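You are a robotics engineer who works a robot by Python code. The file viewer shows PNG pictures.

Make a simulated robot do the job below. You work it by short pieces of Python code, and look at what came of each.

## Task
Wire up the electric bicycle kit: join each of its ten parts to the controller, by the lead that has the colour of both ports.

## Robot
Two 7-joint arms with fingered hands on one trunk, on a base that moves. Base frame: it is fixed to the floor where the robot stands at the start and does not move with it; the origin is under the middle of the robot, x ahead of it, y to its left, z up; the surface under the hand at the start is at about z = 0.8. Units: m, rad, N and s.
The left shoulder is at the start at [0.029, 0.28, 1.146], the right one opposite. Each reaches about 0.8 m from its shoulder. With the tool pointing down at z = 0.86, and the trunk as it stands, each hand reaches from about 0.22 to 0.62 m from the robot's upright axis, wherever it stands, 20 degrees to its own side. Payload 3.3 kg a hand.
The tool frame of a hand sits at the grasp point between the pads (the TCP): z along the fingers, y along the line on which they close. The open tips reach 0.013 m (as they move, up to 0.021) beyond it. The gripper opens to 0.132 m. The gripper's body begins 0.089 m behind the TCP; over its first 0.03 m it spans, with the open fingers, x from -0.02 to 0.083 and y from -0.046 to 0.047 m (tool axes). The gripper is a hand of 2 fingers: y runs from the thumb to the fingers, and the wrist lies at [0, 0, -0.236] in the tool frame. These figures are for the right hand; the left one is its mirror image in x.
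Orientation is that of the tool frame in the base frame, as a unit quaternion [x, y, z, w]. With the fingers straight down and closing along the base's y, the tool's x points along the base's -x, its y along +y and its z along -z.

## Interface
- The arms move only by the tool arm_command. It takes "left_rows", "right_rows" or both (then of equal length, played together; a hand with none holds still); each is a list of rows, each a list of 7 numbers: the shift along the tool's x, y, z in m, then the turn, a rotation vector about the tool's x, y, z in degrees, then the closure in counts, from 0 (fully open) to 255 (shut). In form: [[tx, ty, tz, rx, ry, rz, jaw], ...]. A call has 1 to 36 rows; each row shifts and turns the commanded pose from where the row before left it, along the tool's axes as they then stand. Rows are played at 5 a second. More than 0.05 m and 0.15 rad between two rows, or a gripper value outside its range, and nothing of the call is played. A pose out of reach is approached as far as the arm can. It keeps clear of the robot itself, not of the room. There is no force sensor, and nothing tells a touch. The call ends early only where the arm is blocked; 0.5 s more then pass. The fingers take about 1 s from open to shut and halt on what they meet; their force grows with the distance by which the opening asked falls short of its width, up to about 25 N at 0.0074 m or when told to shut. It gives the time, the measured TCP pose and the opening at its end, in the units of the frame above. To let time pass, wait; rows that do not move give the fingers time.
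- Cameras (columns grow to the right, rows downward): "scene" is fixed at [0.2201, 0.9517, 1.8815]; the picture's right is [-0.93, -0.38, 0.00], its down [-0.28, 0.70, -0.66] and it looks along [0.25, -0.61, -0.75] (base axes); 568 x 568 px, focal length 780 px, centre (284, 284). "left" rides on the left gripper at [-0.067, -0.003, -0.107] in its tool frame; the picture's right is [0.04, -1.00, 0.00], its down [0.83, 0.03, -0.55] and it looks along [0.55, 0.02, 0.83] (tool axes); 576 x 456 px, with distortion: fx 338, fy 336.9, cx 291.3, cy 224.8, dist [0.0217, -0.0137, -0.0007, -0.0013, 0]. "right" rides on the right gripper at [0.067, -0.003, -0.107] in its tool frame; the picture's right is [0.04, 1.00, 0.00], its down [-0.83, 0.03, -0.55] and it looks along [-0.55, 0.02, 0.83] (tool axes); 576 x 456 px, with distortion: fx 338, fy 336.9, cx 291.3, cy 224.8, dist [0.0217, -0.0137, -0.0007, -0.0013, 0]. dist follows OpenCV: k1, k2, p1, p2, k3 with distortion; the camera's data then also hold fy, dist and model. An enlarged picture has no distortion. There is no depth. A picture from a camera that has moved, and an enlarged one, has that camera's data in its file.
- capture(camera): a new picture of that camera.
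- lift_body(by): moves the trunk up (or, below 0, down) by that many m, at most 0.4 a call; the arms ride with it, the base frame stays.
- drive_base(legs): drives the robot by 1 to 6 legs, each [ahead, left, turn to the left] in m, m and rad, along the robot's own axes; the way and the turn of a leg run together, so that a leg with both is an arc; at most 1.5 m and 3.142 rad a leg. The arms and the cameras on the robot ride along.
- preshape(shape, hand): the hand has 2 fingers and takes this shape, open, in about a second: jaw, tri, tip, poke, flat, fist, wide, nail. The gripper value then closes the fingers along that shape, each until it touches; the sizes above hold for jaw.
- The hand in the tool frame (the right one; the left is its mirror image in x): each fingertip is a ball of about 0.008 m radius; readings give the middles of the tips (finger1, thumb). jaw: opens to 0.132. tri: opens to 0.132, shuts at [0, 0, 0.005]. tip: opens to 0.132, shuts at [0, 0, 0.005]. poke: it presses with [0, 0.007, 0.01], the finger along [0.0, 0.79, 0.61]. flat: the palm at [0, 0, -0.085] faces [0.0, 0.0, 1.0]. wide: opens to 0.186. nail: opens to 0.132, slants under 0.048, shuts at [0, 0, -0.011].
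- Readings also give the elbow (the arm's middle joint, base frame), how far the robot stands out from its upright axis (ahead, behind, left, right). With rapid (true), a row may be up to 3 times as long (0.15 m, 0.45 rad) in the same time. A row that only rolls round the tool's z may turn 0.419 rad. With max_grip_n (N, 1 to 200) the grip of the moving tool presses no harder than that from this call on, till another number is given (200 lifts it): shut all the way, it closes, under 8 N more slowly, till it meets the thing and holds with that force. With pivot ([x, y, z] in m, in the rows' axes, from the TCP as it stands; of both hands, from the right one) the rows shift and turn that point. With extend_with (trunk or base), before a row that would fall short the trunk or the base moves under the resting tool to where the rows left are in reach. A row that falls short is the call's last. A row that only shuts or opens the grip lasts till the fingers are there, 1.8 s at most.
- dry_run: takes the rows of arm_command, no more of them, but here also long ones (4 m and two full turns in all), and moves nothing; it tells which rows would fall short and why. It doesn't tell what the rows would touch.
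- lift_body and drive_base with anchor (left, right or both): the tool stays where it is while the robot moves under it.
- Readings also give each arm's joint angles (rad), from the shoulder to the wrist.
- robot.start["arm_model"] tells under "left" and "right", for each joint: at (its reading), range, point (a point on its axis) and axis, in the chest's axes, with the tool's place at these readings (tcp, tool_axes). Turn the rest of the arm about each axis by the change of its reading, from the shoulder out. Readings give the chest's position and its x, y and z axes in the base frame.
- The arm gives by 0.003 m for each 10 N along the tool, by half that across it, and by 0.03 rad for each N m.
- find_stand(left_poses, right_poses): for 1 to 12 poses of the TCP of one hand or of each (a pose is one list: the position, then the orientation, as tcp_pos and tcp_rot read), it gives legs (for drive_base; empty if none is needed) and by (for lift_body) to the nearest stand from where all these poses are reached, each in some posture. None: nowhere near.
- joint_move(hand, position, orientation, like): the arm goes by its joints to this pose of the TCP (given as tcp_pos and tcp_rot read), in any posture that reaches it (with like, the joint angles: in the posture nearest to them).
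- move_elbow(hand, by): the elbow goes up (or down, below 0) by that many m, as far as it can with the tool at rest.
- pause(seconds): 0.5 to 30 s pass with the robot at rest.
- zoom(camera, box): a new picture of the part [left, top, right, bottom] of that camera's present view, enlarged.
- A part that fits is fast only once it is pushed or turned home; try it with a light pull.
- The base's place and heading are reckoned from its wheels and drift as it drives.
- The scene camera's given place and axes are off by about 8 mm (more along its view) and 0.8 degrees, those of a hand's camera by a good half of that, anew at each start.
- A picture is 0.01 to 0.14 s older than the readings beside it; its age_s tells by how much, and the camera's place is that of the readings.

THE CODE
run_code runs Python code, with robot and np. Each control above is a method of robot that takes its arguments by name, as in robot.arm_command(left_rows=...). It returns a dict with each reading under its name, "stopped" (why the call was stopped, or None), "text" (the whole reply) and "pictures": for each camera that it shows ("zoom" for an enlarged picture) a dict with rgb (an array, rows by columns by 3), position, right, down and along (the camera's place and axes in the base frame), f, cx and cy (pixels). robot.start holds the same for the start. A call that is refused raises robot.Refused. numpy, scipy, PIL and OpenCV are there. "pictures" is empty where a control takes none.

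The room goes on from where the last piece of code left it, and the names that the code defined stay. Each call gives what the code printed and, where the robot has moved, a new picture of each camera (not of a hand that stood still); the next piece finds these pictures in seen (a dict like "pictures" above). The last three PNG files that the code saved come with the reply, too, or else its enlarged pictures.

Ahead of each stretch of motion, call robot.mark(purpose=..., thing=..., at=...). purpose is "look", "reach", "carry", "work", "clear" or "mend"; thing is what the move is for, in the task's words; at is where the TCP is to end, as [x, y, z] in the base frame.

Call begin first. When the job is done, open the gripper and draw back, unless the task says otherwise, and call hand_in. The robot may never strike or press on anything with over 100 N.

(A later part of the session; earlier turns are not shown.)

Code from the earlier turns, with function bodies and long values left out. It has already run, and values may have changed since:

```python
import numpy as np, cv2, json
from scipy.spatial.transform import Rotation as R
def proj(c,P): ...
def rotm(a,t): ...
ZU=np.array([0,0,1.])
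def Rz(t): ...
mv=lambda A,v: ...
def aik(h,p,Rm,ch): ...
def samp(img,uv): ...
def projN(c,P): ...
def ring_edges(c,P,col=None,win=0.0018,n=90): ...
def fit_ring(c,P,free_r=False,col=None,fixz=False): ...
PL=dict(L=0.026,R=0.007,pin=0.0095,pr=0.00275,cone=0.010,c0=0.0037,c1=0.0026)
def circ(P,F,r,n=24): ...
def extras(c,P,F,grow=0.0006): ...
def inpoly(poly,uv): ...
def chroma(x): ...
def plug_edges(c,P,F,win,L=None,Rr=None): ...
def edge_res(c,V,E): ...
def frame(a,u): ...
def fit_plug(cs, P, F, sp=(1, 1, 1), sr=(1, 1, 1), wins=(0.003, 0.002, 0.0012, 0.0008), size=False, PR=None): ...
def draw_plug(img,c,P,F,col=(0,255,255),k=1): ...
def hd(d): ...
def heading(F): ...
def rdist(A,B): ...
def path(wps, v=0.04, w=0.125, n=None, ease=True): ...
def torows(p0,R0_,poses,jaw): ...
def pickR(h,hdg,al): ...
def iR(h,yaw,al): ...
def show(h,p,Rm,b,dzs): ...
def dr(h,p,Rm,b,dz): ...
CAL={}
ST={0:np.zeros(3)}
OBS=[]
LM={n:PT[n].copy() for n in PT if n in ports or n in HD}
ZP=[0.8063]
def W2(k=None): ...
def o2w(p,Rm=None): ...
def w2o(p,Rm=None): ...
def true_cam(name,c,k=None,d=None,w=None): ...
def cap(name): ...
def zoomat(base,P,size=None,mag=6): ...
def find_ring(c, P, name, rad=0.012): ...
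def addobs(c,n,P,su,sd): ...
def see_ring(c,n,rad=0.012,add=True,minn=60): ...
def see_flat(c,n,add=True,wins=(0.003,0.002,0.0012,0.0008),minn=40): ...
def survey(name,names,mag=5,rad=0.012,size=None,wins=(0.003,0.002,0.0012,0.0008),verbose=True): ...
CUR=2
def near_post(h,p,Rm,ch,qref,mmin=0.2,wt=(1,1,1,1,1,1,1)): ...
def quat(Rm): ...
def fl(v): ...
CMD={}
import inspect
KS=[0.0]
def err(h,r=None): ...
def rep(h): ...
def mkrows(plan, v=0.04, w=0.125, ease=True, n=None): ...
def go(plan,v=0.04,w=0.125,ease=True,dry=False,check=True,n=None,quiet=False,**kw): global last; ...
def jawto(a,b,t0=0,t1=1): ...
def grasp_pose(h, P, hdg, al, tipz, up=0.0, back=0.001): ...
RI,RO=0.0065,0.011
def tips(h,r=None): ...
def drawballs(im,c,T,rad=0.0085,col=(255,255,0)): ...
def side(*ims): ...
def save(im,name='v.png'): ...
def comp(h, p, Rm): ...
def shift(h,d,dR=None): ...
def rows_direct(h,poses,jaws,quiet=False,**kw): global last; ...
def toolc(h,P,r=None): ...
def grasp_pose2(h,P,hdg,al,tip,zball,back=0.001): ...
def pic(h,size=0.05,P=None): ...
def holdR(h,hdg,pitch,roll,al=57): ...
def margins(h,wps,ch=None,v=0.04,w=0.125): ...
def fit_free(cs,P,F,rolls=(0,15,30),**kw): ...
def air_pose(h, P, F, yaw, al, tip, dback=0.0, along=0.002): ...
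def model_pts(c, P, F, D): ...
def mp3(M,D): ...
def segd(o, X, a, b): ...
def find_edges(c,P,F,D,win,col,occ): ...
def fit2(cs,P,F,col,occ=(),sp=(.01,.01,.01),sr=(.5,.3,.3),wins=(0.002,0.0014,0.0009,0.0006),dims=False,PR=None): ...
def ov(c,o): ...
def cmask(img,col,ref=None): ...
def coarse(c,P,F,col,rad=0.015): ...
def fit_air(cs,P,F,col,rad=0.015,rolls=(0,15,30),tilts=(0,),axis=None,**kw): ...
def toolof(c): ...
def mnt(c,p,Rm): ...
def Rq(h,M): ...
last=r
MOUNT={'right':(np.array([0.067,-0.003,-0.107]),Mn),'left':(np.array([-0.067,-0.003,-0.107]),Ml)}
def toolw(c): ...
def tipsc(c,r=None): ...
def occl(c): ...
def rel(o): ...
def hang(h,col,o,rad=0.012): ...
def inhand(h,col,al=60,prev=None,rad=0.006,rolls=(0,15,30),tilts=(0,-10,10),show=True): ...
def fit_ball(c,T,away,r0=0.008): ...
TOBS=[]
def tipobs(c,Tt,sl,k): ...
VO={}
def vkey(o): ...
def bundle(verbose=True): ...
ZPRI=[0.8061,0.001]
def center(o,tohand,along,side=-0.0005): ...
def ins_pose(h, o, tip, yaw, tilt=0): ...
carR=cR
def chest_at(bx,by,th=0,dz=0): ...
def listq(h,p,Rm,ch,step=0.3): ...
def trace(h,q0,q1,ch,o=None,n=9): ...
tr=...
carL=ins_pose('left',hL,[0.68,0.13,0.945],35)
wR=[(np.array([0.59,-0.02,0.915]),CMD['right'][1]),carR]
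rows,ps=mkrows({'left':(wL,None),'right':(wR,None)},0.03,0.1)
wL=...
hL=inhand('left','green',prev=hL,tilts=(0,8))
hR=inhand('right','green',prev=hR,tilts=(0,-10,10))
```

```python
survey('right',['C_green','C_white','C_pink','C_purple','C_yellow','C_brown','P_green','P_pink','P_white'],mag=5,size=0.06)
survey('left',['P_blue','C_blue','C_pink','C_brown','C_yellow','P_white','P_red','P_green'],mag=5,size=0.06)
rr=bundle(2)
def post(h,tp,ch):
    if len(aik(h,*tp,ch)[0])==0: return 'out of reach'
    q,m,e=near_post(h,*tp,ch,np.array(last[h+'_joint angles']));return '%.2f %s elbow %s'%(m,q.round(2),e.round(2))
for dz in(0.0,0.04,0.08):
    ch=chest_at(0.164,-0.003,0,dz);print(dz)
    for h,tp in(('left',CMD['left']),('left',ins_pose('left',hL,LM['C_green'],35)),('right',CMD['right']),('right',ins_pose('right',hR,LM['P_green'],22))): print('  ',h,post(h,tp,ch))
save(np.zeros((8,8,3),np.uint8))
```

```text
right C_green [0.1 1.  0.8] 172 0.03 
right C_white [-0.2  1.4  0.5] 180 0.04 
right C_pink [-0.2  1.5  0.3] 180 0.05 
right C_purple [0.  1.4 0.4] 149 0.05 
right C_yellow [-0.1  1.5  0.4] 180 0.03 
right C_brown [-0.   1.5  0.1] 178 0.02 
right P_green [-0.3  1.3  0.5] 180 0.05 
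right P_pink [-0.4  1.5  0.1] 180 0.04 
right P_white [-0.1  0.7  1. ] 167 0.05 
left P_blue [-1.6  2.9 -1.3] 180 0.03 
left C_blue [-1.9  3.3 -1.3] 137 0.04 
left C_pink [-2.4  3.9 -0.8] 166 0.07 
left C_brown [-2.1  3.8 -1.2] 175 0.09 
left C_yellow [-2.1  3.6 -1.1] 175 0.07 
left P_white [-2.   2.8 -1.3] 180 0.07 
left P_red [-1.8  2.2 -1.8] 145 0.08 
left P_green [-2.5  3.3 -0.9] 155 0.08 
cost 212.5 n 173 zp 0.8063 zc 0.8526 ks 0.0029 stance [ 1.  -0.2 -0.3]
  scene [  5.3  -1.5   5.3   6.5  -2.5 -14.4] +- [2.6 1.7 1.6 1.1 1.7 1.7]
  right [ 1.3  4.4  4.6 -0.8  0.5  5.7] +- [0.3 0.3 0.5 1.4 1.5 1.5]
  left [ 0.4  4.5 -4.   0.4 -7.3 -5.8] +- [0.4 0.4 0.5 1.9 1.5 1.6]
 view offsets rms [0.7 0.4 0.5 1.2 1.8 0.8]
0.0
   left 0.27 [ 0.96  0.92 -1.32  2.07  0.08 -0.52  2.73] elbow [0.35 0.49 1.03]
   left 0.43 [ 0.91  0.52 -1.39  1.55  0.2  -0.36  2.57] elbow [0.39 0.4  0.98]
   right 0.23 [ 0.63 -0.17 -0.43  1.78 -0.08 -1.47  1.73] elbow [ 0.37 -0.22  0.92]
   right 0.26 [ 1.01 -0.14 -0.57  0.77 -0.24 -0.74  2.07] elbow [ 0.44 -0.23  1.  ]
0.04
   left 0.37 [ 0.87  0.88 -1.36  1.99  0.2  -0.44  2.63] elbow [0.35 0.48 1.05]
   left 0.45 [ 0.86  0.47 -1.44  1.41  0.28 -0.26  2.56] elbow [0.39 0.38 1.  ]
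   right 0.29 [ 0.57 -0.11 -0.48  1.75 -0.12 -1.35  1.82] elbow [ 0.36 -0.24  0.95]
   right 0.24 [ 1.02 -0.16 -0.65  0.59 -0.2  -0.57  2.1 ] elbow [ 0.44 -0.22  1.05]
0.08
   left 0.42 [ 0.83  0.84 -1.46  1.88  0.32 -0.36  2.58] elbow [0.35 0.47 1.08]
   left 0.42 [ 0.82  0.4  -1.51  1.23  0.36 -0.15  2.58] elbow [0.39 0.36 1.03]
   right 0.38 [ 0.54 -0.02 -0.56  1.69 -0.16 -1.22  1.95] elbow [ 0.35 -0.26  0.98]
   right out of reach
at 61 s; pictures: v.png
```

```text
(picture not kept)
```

```python
last=robot.lift_body(by=-0.26,anchor='both');print(last['text']);rep('left');rep('right')
rr=bundle(2);print((rr[-17:]*1e3).round(2))
```

```text
t: 65.5
left_tcp_pos: [0.6847, 0.1299, 0.9576]
left_tcp_rot: [0.227, 0.745, -0.192, 0.597]
left_width: 0.0054
left_shape: nail
left_fingertips: [[-0.0004, 0.01, -0.0106], [-0.0003, -0.0115, -0.0121]]
left_joint angles: [0.949, 0.895, -1.456, 2.04, 0.237, -0.501, 2.658]
left_elbow: [0.3557, 0.4895, 1.0568]
right_tcp_pos: [0.7168, -0.0408, 0.9581]
right_tcp_rot: [0.875, 0.191, 0.439, -0.075]
right_width: 0.0075
right_shape: jaw
right_fingertips: [[-0.0002, 0.0128, 0.0052], [-0.0007, -0.0117, 0.0052]]
right_joint angles: [0.592, -0.093, -0.429, 1.791, -0.393, -1.4, 2.053]
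right_elbow: [0.3682, -0.2412, 0.9453]
trunk travel left (down, up): [-0.458, 0.303]
robot x, y, heading: [0.164, -0.0032, 0.005]
stands out: [0.573, 0.291, 0.554, 0.335]
chest position: [0.1765, 0.0007, 1.1762]
chest axes: [[0.9994, 0.0028, -0.0343], [-0.0029, 1.0, -0.0012], [0.0343, 0.0013, 0.9994]]
left t 65.5 p [0.6847, 0.1299, 0.9576] err mm/mrad [2.3 0.1 0.8] [-3.  1.  4.] w 0.0054 marg 0.34 stop None
right t 65.5 p [0.7168, -0.0408, 0.9581] err mm/mrad [-0.3 -1.4  0.9] [-4. -1.  3.] w 0.0075 marg 0.31 stop None
cost 207.8 n 173 zp 0.8063 zc 0.8525 ks 0.0029 stance [ 1.1 -0.3 -0.3]
  scene [  5.2  -1.4   5.4   6.5  -2.6 -14.3] +- [2.5 1.7 1.6 1.1 1.7 1.7]
  right [ 1.2  4.4  4.7 -0.8  0.5  5.8] +- [0.3 0.3 0.5 1.4 1.5 1.5]
  left [ 0.4  4.5 -4.   0.3 -7.2 -5.8] +- [0.4 0.4 0.5 1.9 1.5 1.6]
 view offsets rms [0.7 0.4 0.5 1.  1.8 0.8]
[[ 5.35 -0.01 -1.03]
 [ 5.51 -0.03  0.14]
 [ 5.49 -0.12  0.5 ]
 [ 5.37  0.11 -0.79]
 [ 5.43  0.04 -0.21]
 [ 5.39 -0.08  0.02]
 [ 5.84  0.02  0.24]
 [ 5.85 -0.02  1.14]
 [ 5.71 -0.25 -0.77]
 [ 0.07 -4.89 -1.71]
 [ 0.03 -5.45 -0.27]
 [-0.02 -5.47  1.71]
 [ 0.03 -5.59  0.92]
 [-0.1  -5.53  0.79]
 [ 0.02 -5.55  0.61]
 [-0.06 -5.49  0.1 ]
 [-0.02 -5.66  1.64]]
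at 66 s; pictures: scene
```

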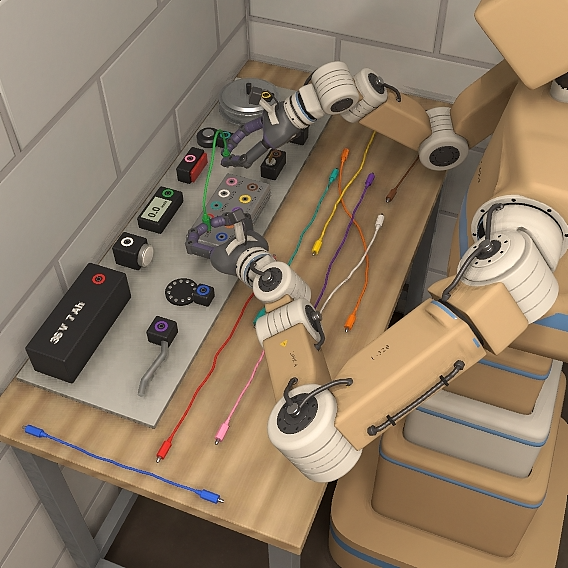

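```python
src=inspect.getsource(bundle) if False else None
def bundle(verbose=True):
    ns=sorted({o['n'] for o in OBS});ks=sorted(k for k in ST if k>0);cn=['scene','right','left'];vs=sorted({vkey(o) for o in OBS if o['cam']!='scene'})
    x0=np.r_[np.concatenate([CAL[c] for c in cn]),ZP[0],KS[0],np.concatenate([ST[k] for k in ks]),np.concatenate([LM[n] for n in ns]),np.concatenate([VO.get(v,np.zeros(6)) for v in vs])]
    iW=20;iP=iW+3*len(ks);iV=iP+3*len(ns)
    ci=np.array([cn.index(o['cam']) for o in OBS]);ki=np.array([0 if o['cam']=='scene' or o['k']==0 else 1+ks.index(o['k']) for o in OBS]);ni=np.array([ns.index(o['n']) for o in OBS]);vi=np.array([0 if o['cam']=='scene' else 1+vs.index(vkey(o)) for o in OBS])
    p0=np.array([o['c']['p'] for o in OBS]);M0=np.array([o['c']['M'] for o in OBS]);q=np.array([o['q'] for o in OBS]);su=np.array([o['su'] for o in OBS]);sd=np.array([o['sd'] for o in OBS])
    U,_,Vt=np.linalg.svd(M0);M0=U@Vt
    def basis(q):
        e3=q/np.linalg.norm(q,axis=1)[:,None];e1=np.cross([0,1,0],e3);e1/=np.linalg.norm(e1,axis=1)[:,None];return np.stack([e1,np.cross(e3,e1),e3],1)
    B=basis(q);Cm=np.array([n[:2]=='C_' for n in ns]);Tm=np.array([n[:2] not in('C_','P_') for n in ns])
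    tq=np.array([t['q'] for t in TOBS]);tB=basis(tq);tc=np.array([cn.index(t['cam']) for t in TOBS]);tn=np.array([MOUNT[t['cam']][1]@(t['t']-MOUNT[t['cam']][0]) for t in TOBS])
    def un(x): return x[:18].reshape(3,6),x[18],np.r_[np.zeros(3),x[iW:iP]].reshape(-1,3),x[iP:iV].reshape(-1,3),np.r_[np.zeros(6),x[iV:]].reshape(-1,6)
    def raw(x):
        D,zp,Wk,P,V=un(x);w=Wk[ki];Po=mv(Rz(-w[:,2]),P[ni]-np.c_[w[:,:2],0*w[:,0]]);d=D[ci]+V[vi]
        return mv(B,mv(R.from_rotvec(d[:,3:]).as_matrix(),mv(M0,Po-p0)-d[:,:3])-q*(1+x[19]))
    def f(x):
        D,zp,Wk,P,V=un(x);r=(raw(x)/np.c_[su,su,sd]).ravel()
        t=mv(tB,mv(R.from_rotvec(D[tc,3:]).as_matrix(),tn-D[tc,:3])-tq)[:,:2].ravel()/0.0005
        return np.r_[r,t,x[19]/0.003,D[0,:3]/0.006,D[0,3:]/0.009,D[1:,:3].ravel()/0.003,D[1:,3:].ravel()/0.005,(P[Cm,2]-P[Cm,2].mean())/1e-4,(P[Tm,2]-zp)/2e-4,(zp-ZPRI[0])/ZPRI[1],(np.diff(Wk,axis=0)/[0.004,0.004,0.005]).ravel(),(V[1:]/np.r_[[0.0009]*3,[0.0025]*3]).ravel()]
    x=x0.copy();nO=3*len(OBS)
    for it in range(7):
        f0=f(x)
        if it in(0,2): J=np.stack([(f(x+np.eye(1,len(x),i)[0]*1e-6)-f0)/1e-6 for i in range(len(x))],1)
        w=np.ones(len(f0))
        if it: w[:nO]=1/(1+(f0[:nO]/2)**2)
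        H=J.T@(J*w[:,None]);x=x-np.linalg.solve(H,J.T@(w*f0))
    D,zp,Wk,P,V=un(x)
    for i,c in enumerate(cn): CAL[c]=D[i].copy()
    for i,k in enumerate(ks): ST[k]=Wk[i+1].copy()
    for i,n in enumerate(ns): LM[n]=P[i].copy()
    for i,v in enumerate(vs): VO[v]=V[i+1].copy()
    ZP[0]=zp;KS[0]=x[19]
    if verbose:
        sg=np.sqrt(np.diag(np.linalg.inv(H)));print('cost',round((w*f(x)**2).sum()/2,1),'n',len(OBS),'zp %.4f'%zp,'zc %.4f'%P[Cm,2].mean(),'ks %.4f'%KS[0],'stance',(ST[CUR]*1e3).round(1))
        if verbose>1:
            for i in (0,1,2): print(' ',cn[i],(D[i]*1e3).round(1),'+-',(sg[6*i:6*i+6]*1e3).round(1))
            print(' view offsets rms',(V[1:].std(0)*1e3).round(1))
    return raw(x)
rr=bundle(2)
hvR=ins_pose('right',hR,LM['P_green']+[0,0,0.032],20);hvL=ins_pose('left',hL,LM['C_green']+[0,0,0.032],35)
robot.mark(purpose='carry',thing='green lead',at=fl(hvR[0]))
plan={'right':([(hvR[0]+[-0.035,-0.005,0.035],hvR[1]),hvR],None),'left':([(hvL[0]+[-0.015,0.02,0.025],hvL[1]),hvL],None)}
go(plan,v=0.028,w=0.1)
print(last['left_joint angles'],last['right_joint angles'],last['left_elbow'],last['right_elbow'])
def aim(h,col,port,prev,add=True,tilts=(0,),rolls=(0,15,30)):
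    # plug and port from the same resting camera: what shift lays the pin over the hole
    o=inhand(h,col,prev=prev,tilts=tilts,rolls=rolls);c=zoomat(cap(h),LM[port],size=0.05);r=see_ring(c,port,rad=0.006,add=add,minn=45)
    if r is None: print('port not found');return o,None,c
    a=o['F'][:,0];face=o['P']+a*PL['L']/2;tip=face+a*0.0075;d=r['P']-tip
    r['c']=c;r['d']=d;r['face']=face
    print('  port',port,'n',r['n'],'rms %.2f'%r['rms'],'map off',((r['P']-LM[port])*1e3).round(1),'pin->hole',(d*1e3).round(1),'face height %.1f'%((face-r['P'])[2]*1e3),'tilt',np.degrees(a[:2]).round(1))
    return o,r,c
def ovr(c,o,r):
    im=ov(c,o)
    if r:
        for u,v in projN(c,r['E']): cv2.circle(im,(int(u),int(v)),1,(255,0,0),-1)
        cv2.drawMarker(im,tuple(int(x) for x in proj(c,r['P'])),(255,0,0),cv2.MARKER_CROSS,10,1)
    return im
hR,rR,c1=aim('right','green','P_green',hR);hL,rL,c2=aim('left','green','C_green',hL)
save(side(ovr(c1,hR,rR),ovr(c2,hL,rL)))
```

```text
cost 32.4 n 173 zp 0.8057 zc 0.8518 ks 0.0023 stance [ 1.3 -0.6 -0.4]
  scene [  5.6  -1.4   6.6   7.   -2.4 -12.7] +- [2.5 1.7 1.6 1.1 1.7 1.7]
  right [ 1.1  4.3  5.3 -1.  -1.8  7.2] +- [0.3 0.3 0.5 1.4 1.4 1.5]
  left [ 0.5  4.1 -3.4  0.5 -7.4 -4.7] +- [0.4 0.4 0.5 1.7 1.5 1.5]
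 view offsets rms [0.4 0.6 0.4 0.8 0.8 0.8]
right t 67.5 p [0.8464, -0.0208, 0.8904] err mm/mrad [1.  0.9 1.1] [-4.  4.  3.] w 0.0076 marg 0.24 stop None
left t 67.5 p [0.7424, 0.0578, 0.8933] err mm/mrad [ 0.  -0.4 -1.2] [-2. -2. -2.] w 0.005 marg 0.41 stop None
[0.92, 0.534, -1.459, 1.585, 0.244, -0.393, 2.59] [0.937, -0.159, -0.532, 0.881, -0.155, -0.827, 1.99] [0.4006, 0.4036, 1.0119] [0.434, -0.2213, 1.0209]
right along 1.6 tohand 2.3 side 0.3 mm; alpha 51.9 sidetilt -0.8 roll 3.5; n 94/130 rms 0.11
  port P_green n 153 rms 0.04 map off [-0.9 -0.5  2.5] pin->hole [ -2.4  -0.7 -24.1] face height 31.6 tilt [0.6 0.1]
left along 0.3 tohand -6.5 side -2.0 mm; alpha 75.2 sidetilt 0.2 roll 6.8; n 77/110 rms 0.11
  port C_green n 165 rms 0.04 map off [-1.2  0.9 -1.1] pin->hole [ -2.1  -0.  -22.7] face height 30.2 tilt [1.7 0. ]
at 67 s; pictures: scene, right, left, v.png
```

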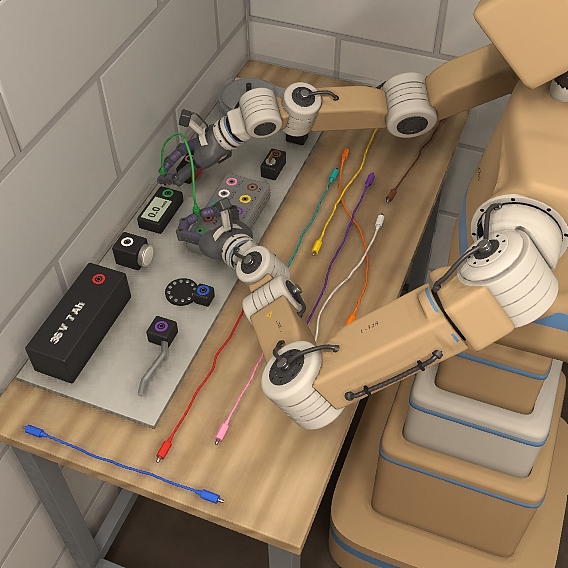

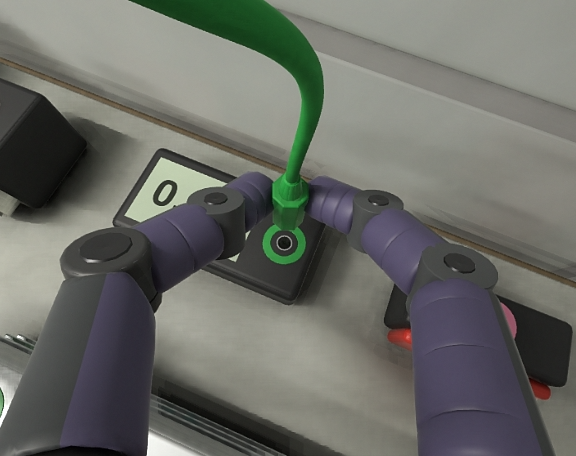

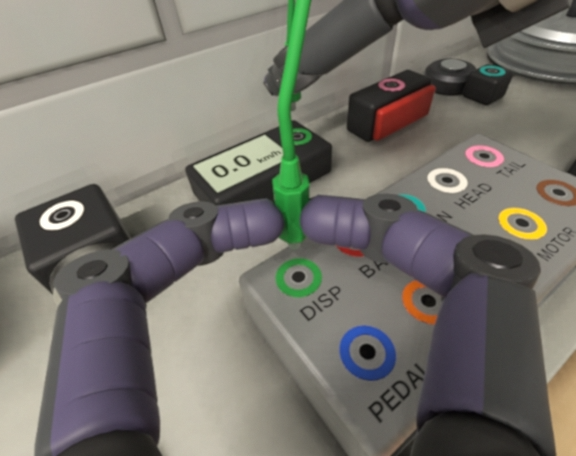

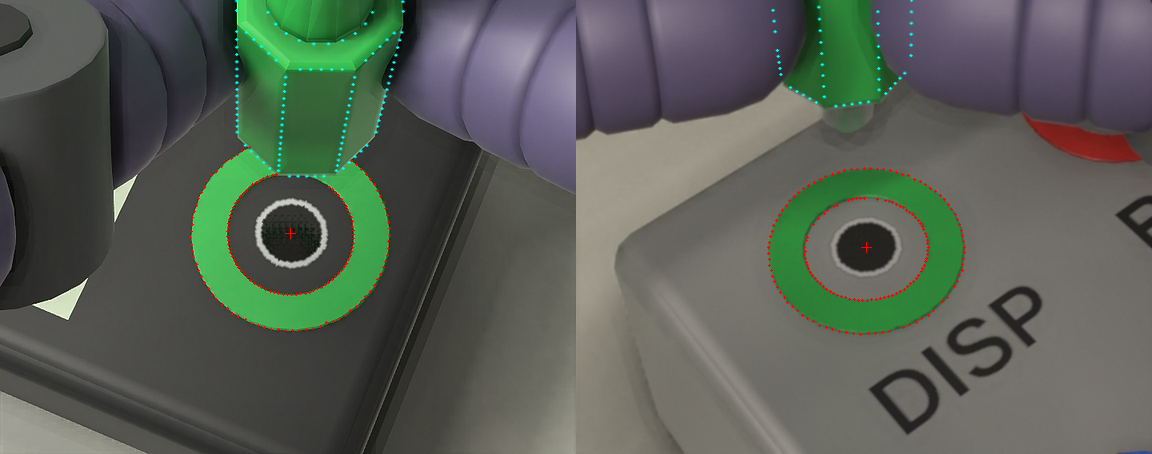

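```python
robot.mark(purpose='work',thing='green plug into the display',at=fl(hvR[0]-[0,0,0.032]))
def wd(v): return W2()[1].T@np.array(v,float)
hgt=(rR['face']-rR['P'])[2];dxy=wd([rR['d'][0],rR['d'][1],0])
go({'right':([shift('right',dxy+[0,0,-0.008]),shift('right',dxy+[0,0,-(hgt-0.0115)])],None)},v=0.008,check=False,max_grip_n=8)
hR=inhand('right','green',prev=hR,tilts=(0,))
cS=zoomat(cap('scene'),LM['P_green']+[0,0,0.01]);cLs=zoomat(cap('left'),LM['P_green']+[0,0,0.01]);cRs=zoomat(cap('right'),LM['P_green']+[0,0,0.01],size=0.05)
save(side(cRs['rgb'],cLs['rgb'],cS['rgb']))
```

```text
right t 68.6 p [0.8442, -0.0224, 0.8686] err mm/mrad [ 1.2 -0.  -0.6] [-3.  2.  2.] w 0.0065 marg 0.24 stop None
right along 1.4 tohand 2.3 side 0.6 mm; alpha 52.3 sidetilt -2.1 roll 5.4; n 106/125 rms 0.09
at 69 s; pictures: scene, right, v.png
```

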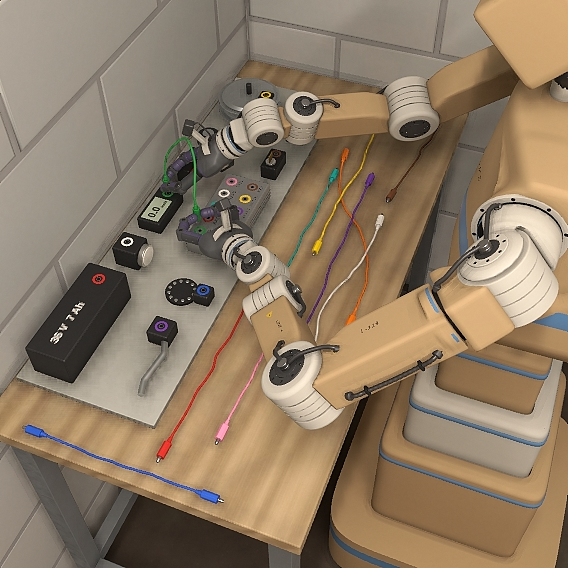

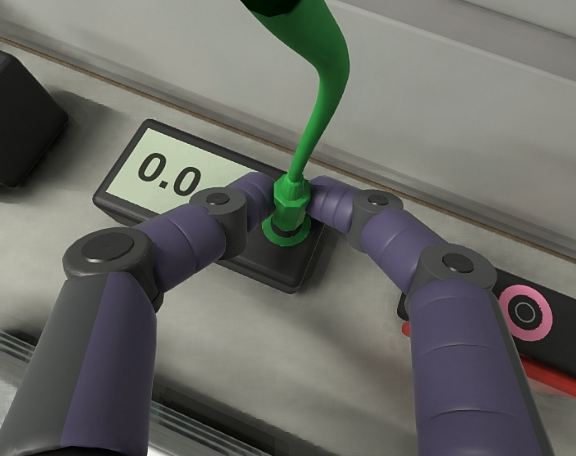

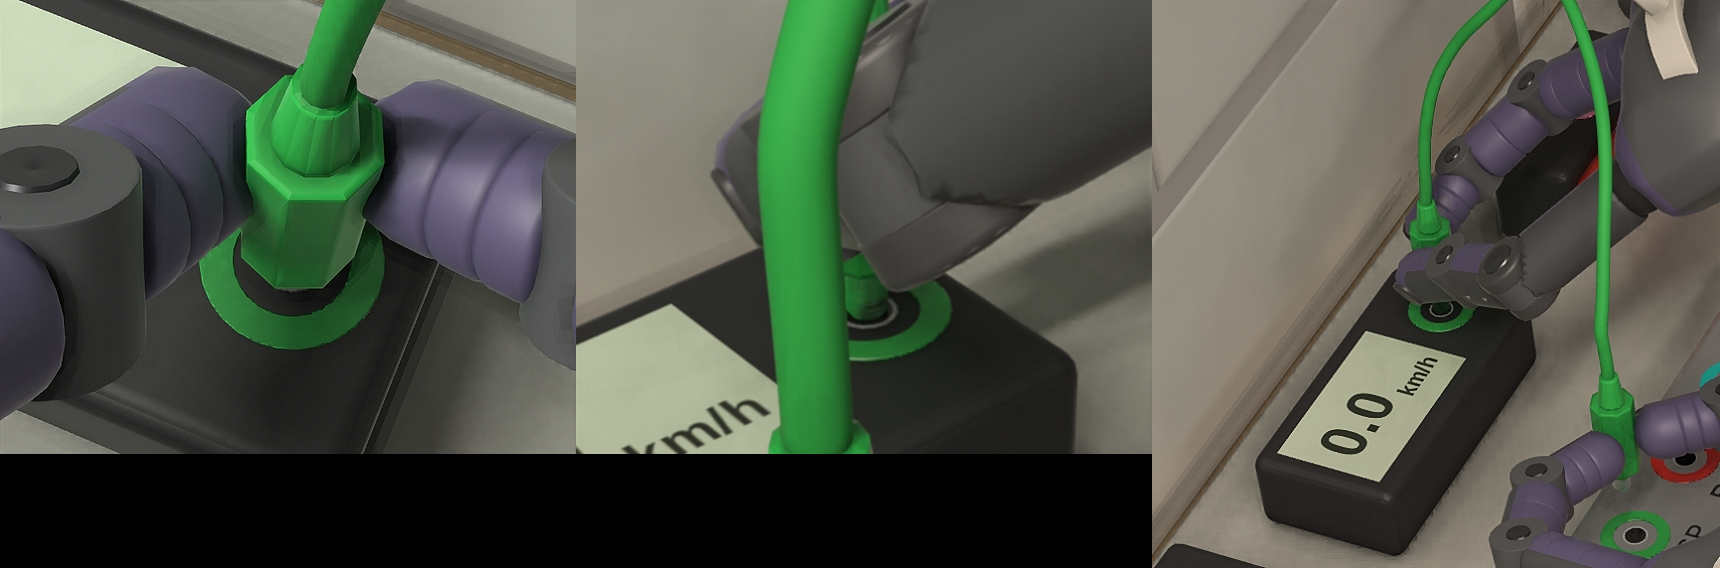

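```python
_ring_edges=ring_edges;OCC=[]
def ring_edges(c,P,col=None,win=0.0018,n=90):
    if not OCC: return _ring_edges(c,P,col,win,n)
    th=np.linspace(0,2*np.pi,n,endpoint=False);D=np.stack([np.cos(th),np.sin(th),0*th],1);X=P+D*(RI+RO)/2;ok=np.ones(n,bool)
    for a,b,r in OCC: ok&=segd(c['p'],X,a,b)>r
    mid=samp(c['rgb'].astype(np.float32),projN(c,X));ok&=~np.isnan(mid[:,0])
    if ok.sum()<5: return np.zeros((0,4)),None
    E,col=_ring_edges(c,P,np.median(mid[ok],0),win,n)
    if len(E)==0: return E,col
    k=np.ones(len(E),bool)
    for a,b,r in OCC: k&=segd(c['p'],E[:,1:],a,b)>r
    return E[k],col
def plug_occ(o):
    a=o['F'][:,0];return [(o['P']+a*0.0105,o['P']-a*0.0105,0.0073),(o['P']-a*0.012,o['P']-a*0.04,0.0045)]
def seat(h,col,port,prev,P0=None,tilts=(0,)):
    # where the held plug's face stands against the partly hidden ring
    o=inhand(h,col,prev=prev,tilts=tilts);face=o['P']+o['F'][:,0]*PL['L']/2
    c=zoomat(cap(h),face,size=0.05);OCC[:]=plug_occ(o)+occl(c);best_=None
    for dz in(0,-0.002,0.002):
        for P in (LM[port],np.r_[face[:2],LM[port][2]]):
            r=fit_ring(c,P+[0,0,dz])
            if r and (best_ is None or r['n']/(r['rms']+0.05)>best_['n']/(best_['rms']+0.05)): best_=r
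    OCC[:]=[];r=best_
    if r: print('  ring n',r['n'],'rms %.2f'%r['rms'],'face-ring',((face-r['P'])*1e3).round(1),'face-map',((face-LM[port])*1e3).round(1),'tilt',np.degrees(o['F'][:2,0]).round(1))
    else: print('  no ring; face-map',((face-LM[port])*1e3).round(1))
    return o,r,c
hR,r,c=seat('right','green','P_green',hR)
go({'right':([shift('right',[0,0,-0.0135])],None)},v=0.004,check=False)
hR,r,c=seat('right','green','P_green',hR)
cS=zoomat(cap('scene'),LM['P_green']+[0,0,0.01]);cLs=zoomat(cap('left'),LM['P_green']+[0,0,0.01])
save(side(ovr(c,hR,r),cLs['rgb'],cS['rgb']))
```

```text
right along 1.4 tohand 2.3 side 0.6 mm; alpha 52.2 sidetilt -2.1 roll 5.3; n 103/124 rms 0.09
  ring n 55 rms 0.07 face-ring [-0.7 -0.5 10.5] face-map [-1.1 -1.4 12.2] tilt [-0.2  1.3]
right t 70.0 p [0.8444, -0.0214, 0.8541] err mm/mrad [ 1.4  1.  -1.6] [-3.  2.  2.] w 0.0048 marg 0.24 stop None
right along -5.4 tohand 3.6 side 0.3 mm; alpha 50.2 sidetilt -2.6 roll 4.8; n 99/122 rms 0.07
  ring n 26 rms 0.06 face-ring [-2.4 -0.8  8.8] face-map [-2.3 -1.3  6. ] tilt [1.7 2.5]
at 70 s; pictures: scene, right, v.png
```

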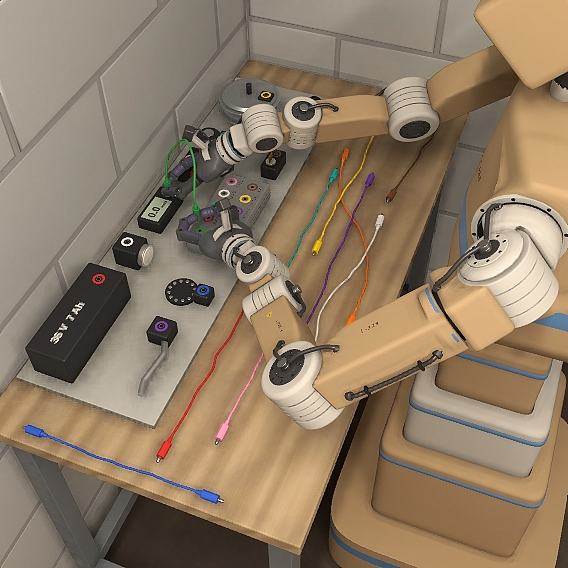

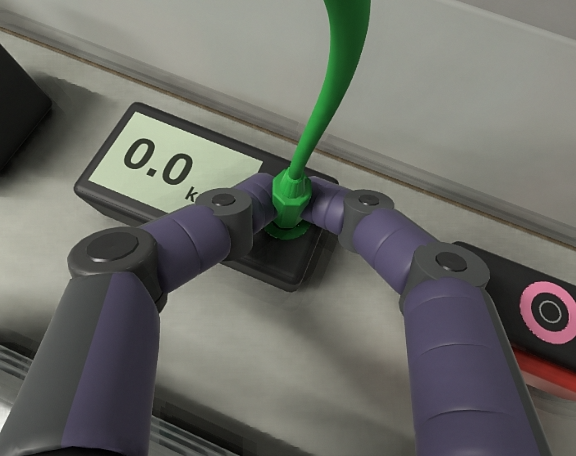

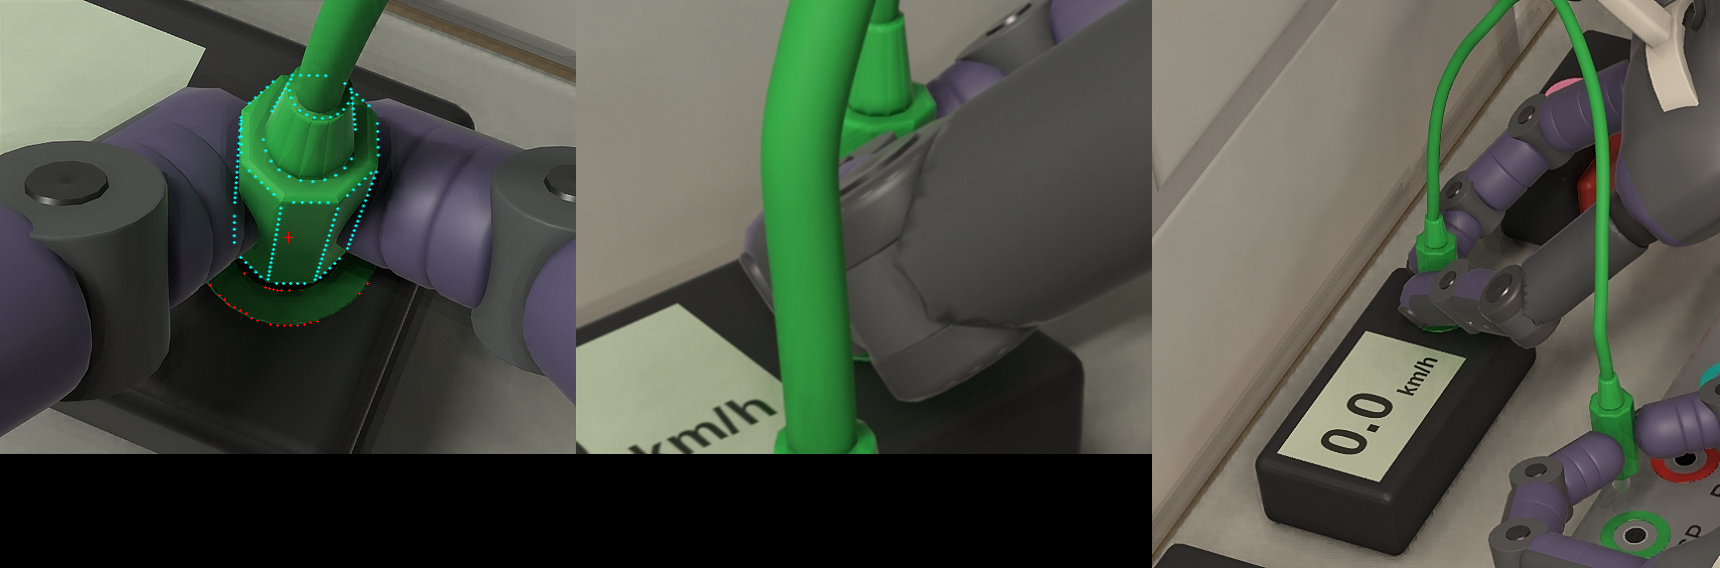

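```python
VFIX={}
def fixcam(c):
    k=(c['name'],CUR)+tuple(np.round(c['p0'],3))
    if k in VFIX: c=dict(c);c['p']=c['p']+VFIX[k]
    return c
def loc(h,names,verbose=True):
    out=survey(h,names,mag=5,size=0.06,rad=0.006,verbose=False);
    if not out: print('no ring seen');return None
    D=np.array([LM[n]-o['P'] for n,o in out.items()]);w=np.array([o['n']**2/o['dep']**2 for o in out.values()]);d=w@D/w.sum();c=list(out.values())[0]['c']
    VFIX[(h,CUR)+tuple(np.round(c['p0'],3))]=d
    if verbose: print(h,'view shift',(d*1e3).round(1),{n:((D[i]-d)*1e3).round(1).tolist() for i,n in enumerate(out)})
    return d
d=loc('right',['P_pink']);dl=loc('left',['P_white','C_white','C_pink','C_blue','C_green'])
c1=fixcam(zoomat(cap('right'),hR['P'],size=0.045));c2=fixcam(zoomat(cap('left'),hR['P']));c3=zoomat(cap('scene'),hR['P'])
oc=occl(hR['c']);p,Rm=toolw(hR['c']);oc+=[(p+Rm@[0,sg*0.033,-0.02],p+Rm@[0,sg*0.042,-0.06],0.013) for sg in(1,-1)]
for cs in([c1],[c1,c3]):
    o=fit_air(cs,hR['P']+d,hR['F'],'green',rad=0,rolls=(0,),occ=oc);print(((o['P']+o['F'][:,0]*PL['L']/2-LM['P_green'])*1e3).round(1),np.degrees(o['F'][:2,0]).round(1),o['n'],o['N'])
save(side(ov(c1,o),ov(c2,o),ov(c3,o)))
```

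```text
right view shift [ 1.4  0.4 -2. ] {'P_pink': [0.0, 0.0, 0.0]}
left view shift [ 1.3 -0.8  1. ] {'P_white': [0.4, 0.2, -0.2], 'C_white': [-0.0, -0.3, -0.2], 'C_pink': [-0.1, -0.4, -0.2], 'C_blue': [-0.2, 0.3, 0.3], 'C_green': [-0.0, 0.0, 0.1]}
[-0.9 -0.9  4.1] [1.6 2.4] 89 115
[-0.4 -0.7  2.4] [0.9 2.4] 145 204
at 70 s; pictures: v.png
```

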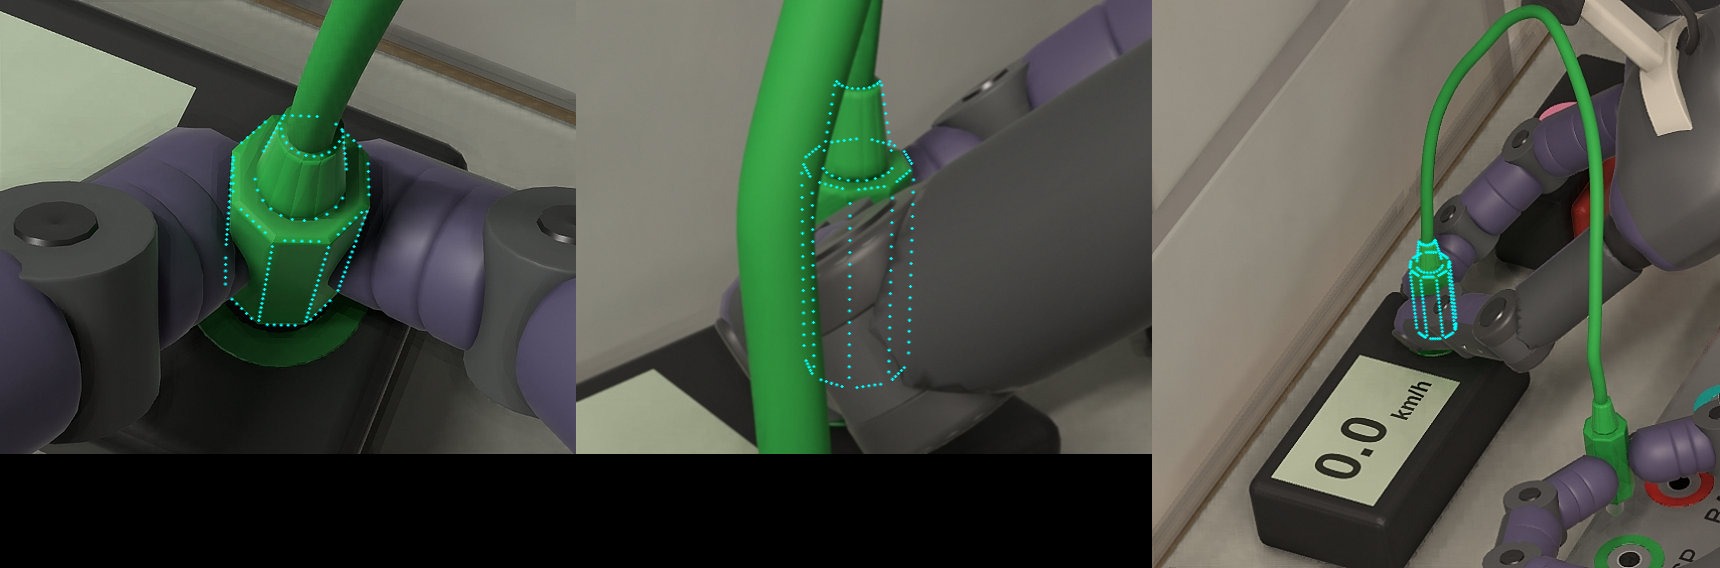

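```python
hR['c']=hR['c'];d=center(hR,0.001,0.0075);print(d)
p0=CMD['right'];p1=shift('right',d*0.5);p2=shift('right',d)
rows_direct('right',[p0,p1,p2,p2],[222,222,222,222],max_grip_n=7,quiet=True)
rows_direct('right',[p2],[255],max_grip_n=20)
print(last['right_fingertips'])
def seat2(h,col,port,others,tilts=(0,)):
    d=loc(h,others,verbose=False);c=fixcam(zoomat(cap(h),LM[port]+[0,0,0.016],size=0.045));p,Rm=toolw(c)
    P=LM[port]+[0,0,0.016];F=frame(-ZU,-Rm[:,2]);o=fit_air([c],P,F,col,rad=0.005,rolls=(0,15,30),tilts=tilts,axis=Rm[:,1],occ=[(a+(0 if d is None else d),b+(0 if d is None else d),r) for a,b,r in occl(c)])
    face=o['P']+o['F'][:,0]*PL['L']/2;o['face']=face-LM[port];print('  face-port',(o['face']*1e3).round(1),'tilt',np.degrees(o['F'][:2,0]).round(1))
    o['cf']=c;o['Pw']=o['P'].copy();o2=dict(o);o2['P']=o['P']-(0 if d is None else d);o2['c']=c;print('  ',rel(o2));o['Pt'],o['Ft'],o['c']=o2['Pt'],o2['Ft'],c;o['raw']=o2;return o
o=seat2('right','green','P_green',['P_pink']);im1=ov(o['cf'],o)
go({'right':([shift('right',[0,0,-0.007])],None)},v=0.003,check=False)
o=seat2('right','green','P_green',['P_pink']);cS=zoomat(cap('scene'),LM['P_green']+[0,0,0.01]);save(side(im1,ov(o['cf'],o),ov(cS,o)))
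```

```text
[-0.00261621 -0.00199489  0.01273569]
right t 73.5 p [0.8423, -0.0257, 0.8675] err mm/mrad [ 1.9 -1.3 -0.9] [-3.  4.  2.] w 0.0065 marg 0.27 stop None
[[0.0001, 0.0105, 0.0051], [0.0, -0.0121, 0.0048]]
  face-port [-7.3 -4.2 11.5] tilt [-0.4 -0.5]
   along -1.0 tohand 6.0 side -0.4 mm; alpha 53.0 sidetilt -0.6 roll -6.0; n 66/105 rms 0.11
right t 74.4 p [0.8424, -0.0245, 0.8669] err mm/mrad [ 2.  -0.1  5.5] [ 1. -4.  1.] w 0.0064 marg 0.27 stop None
  face-port [-2.5 -1.5  8.8] tilt [0.8 2.3]
   along 1.2 tohand 1.6 side -1.0 mm; alpha 51.5 sidetilt -2.6 roll 7.5; n 66/97 rms 0.12
at 74 s; pictures: scene, right, v.png
```

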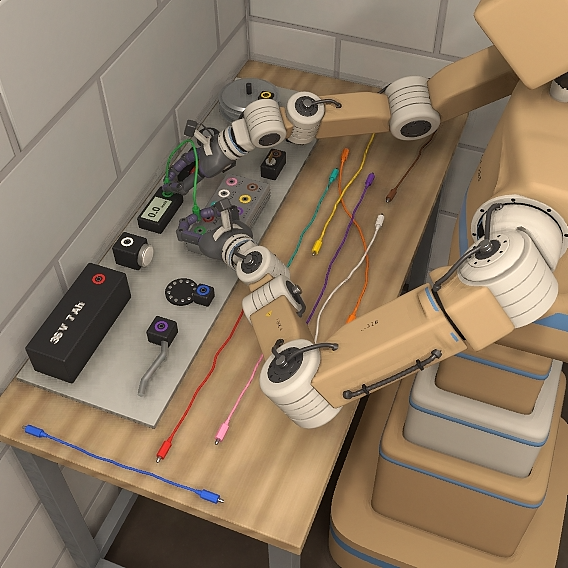

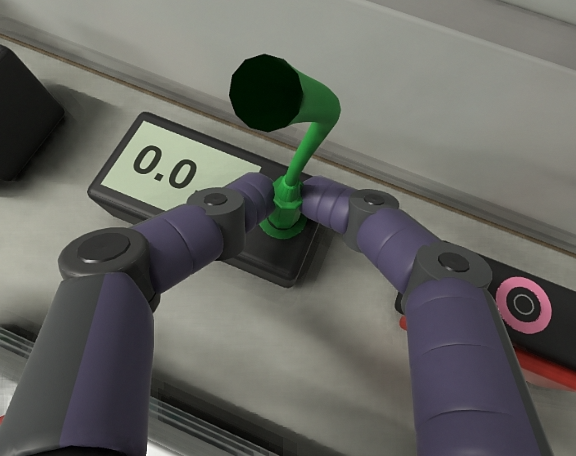

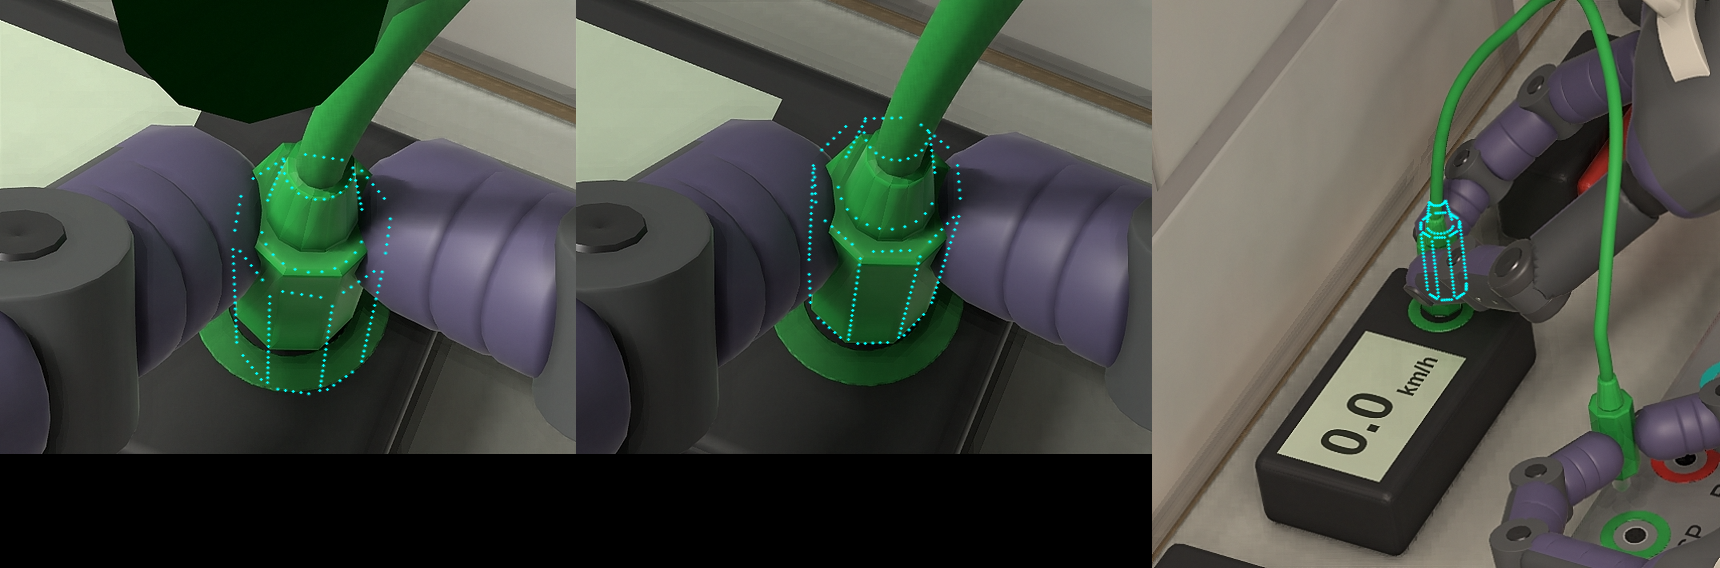

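```python
def crop(c,P,half,k):
    u,v=proj(c,P);x,y=int(u-half),int(v-half);c=dict(c);c['rgb']=cv2.resize(c['rgb'][max(y,0):y+2*half,max(x,0):x+2*half],None,fx=k,fy=k,interpolation=cv2.INTER_CUBIC)
    c.update(f=c['f']*k,fy=c['fy']*k,cx=(c['cx']-max(x,0))*k,cy=(c['cy']-max(y,0))*k);c.pop('lg',None);return c
cc=crop(cS,LM['P_green']+[0,0,0.016],75,4);ims=[cc['rgb']]
for hh in(0,0.003):
    im=ov(cc,dict(P=LM['P_green']+[0,0,PL['L']/2+hh],F=frame(-ZU,o['F'][:,1])))
    for u,v in projN(cc,circ(LM['P_green'],frame(ZU,[1,0,0]),RO,40)): cv2.circle(im,(int(u),int(v)),1,(255,0,0),-1)
    ims.append(im)
save(side(*ims))
```

```text
at 74 s; pictures: v.png
```

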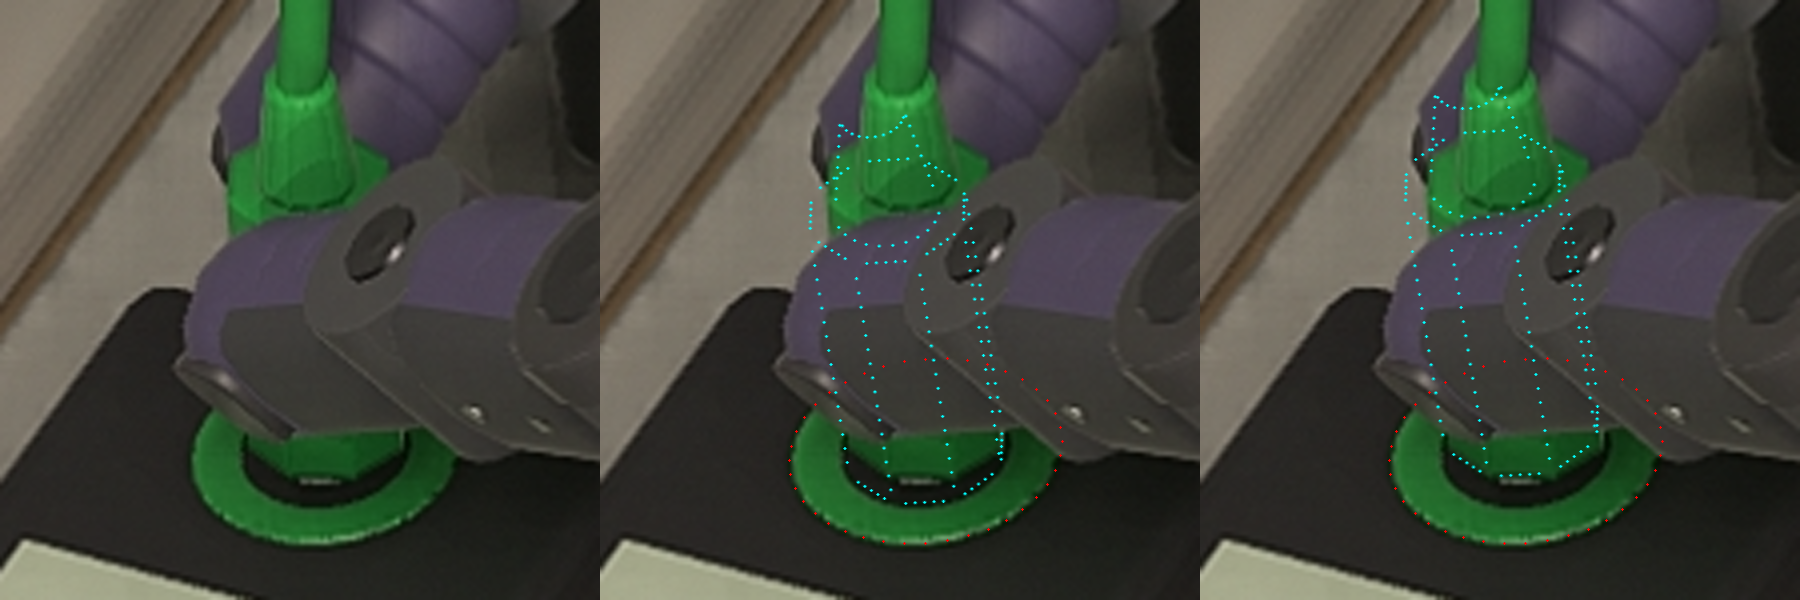

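```python
go({'right':([shift('right',[0.0029,0.0021,0.0])],None)},v=0.0015,check=False)
def scene_seat(port,u=None,hs=(0,0.003),half=75):
    cS=zoomat(cap('scene'),LM[port]+[0,0,0.015]);cc=crop(cS,LM[port]+[0,0,0.016],half,3);ims=[cc['rgb']]
    for hh in hs:
        im=ov(cc,dict(P=LM[port]+[0,0,PL['L']/2+hh],F=frame(-ZU,[-1,0,0] if u is None else u)));ims.append(im)
    return side(*ims)
c=zoomat(cap('right'),LM['P_green']+[0,0,0.016],size=0.045)
save(side(c['rgb'],scene_seat('P_green',o['F'][:,1])))
```

```text
right t 75.4 p [0.8437, -0.0239, 0.866] err mm/mrad [ 0.4 -1.6  4.6] [ 0. -6. -2.] w 0.0069 marg 0.26 stop None
at 75 s; pictures: scene, v.png
```

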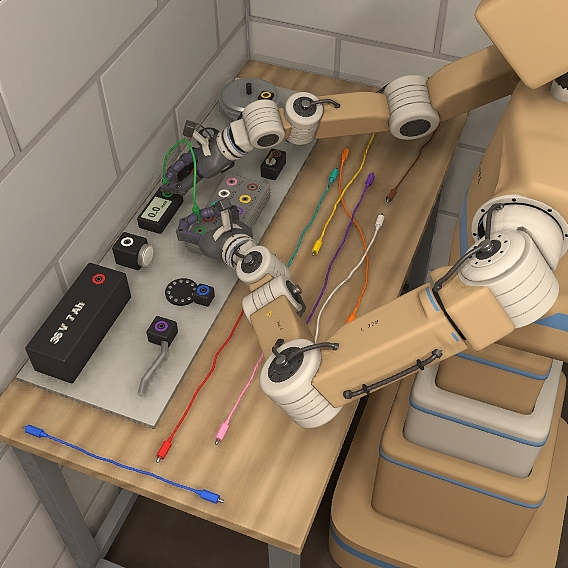

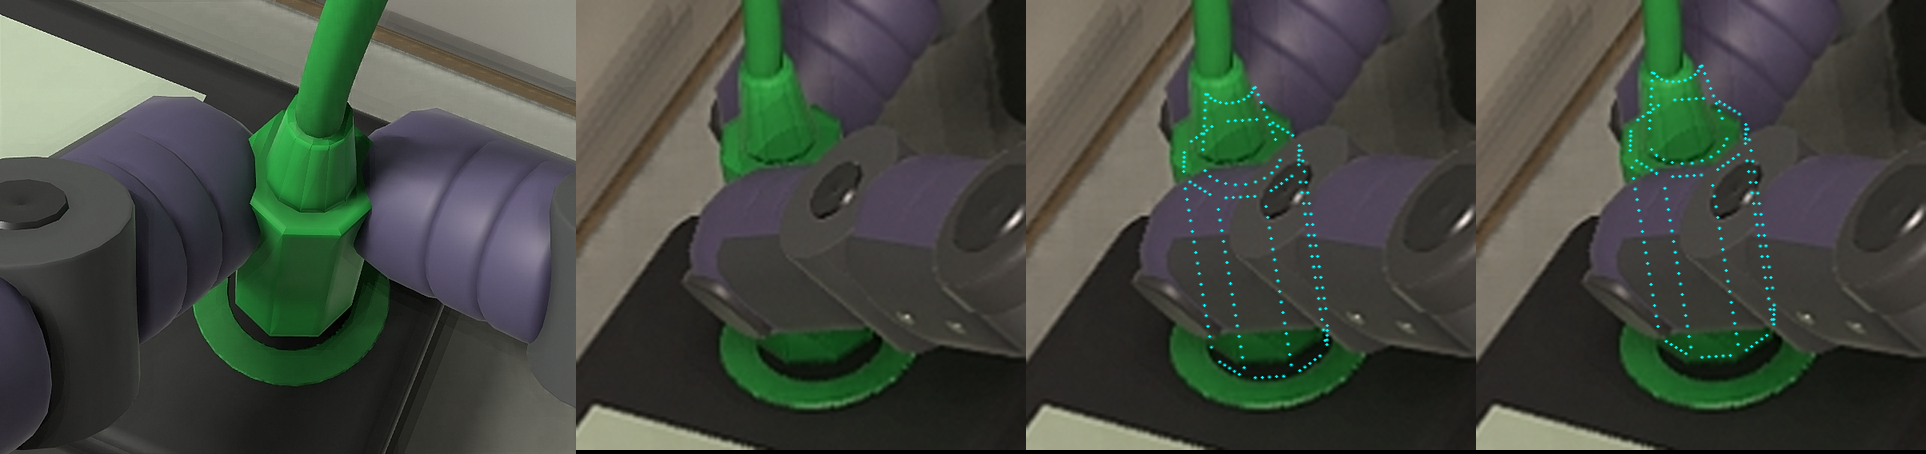

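```python
p1=shift('right',[-0.0018,-0.0007,0.005])
rows_direct('right',[shift('right',[-0.0009,-0.0004,0.0025]),p1,p1],[255]*3,max_grip_n=6)
a=scene_seat('P_green',o['F'][:,1],hs=(0.003,))
go({'right':([shift('right',[0,0,0.003])],None)},v=0.0015,check=False)
b=scene_seat('P_green',o['F'][:,1],hs=(0.003,));save(side(a,b));print(last['right_fingertips'])
```

```text
right t 77.0 p [0.8428, -0.0236, 0.8673] err mm/mrad [ 1.3 -0.6  0.9] [-4.  1. -1.] w 0.0065 marg 0.26 stop None
right t 78.1 p [0.8424, -0.0239, 0.8673] err mm/mrad [ 0.9 -0.9 -2.1] [-4.  4. -1.] w 0.0075 marg 0.26 stop None
[[0.0005, 0.0119, 0.0054], [0.0001, -0.0127, 0.0053]]
at 78 s; pictures: scene, v.png
```

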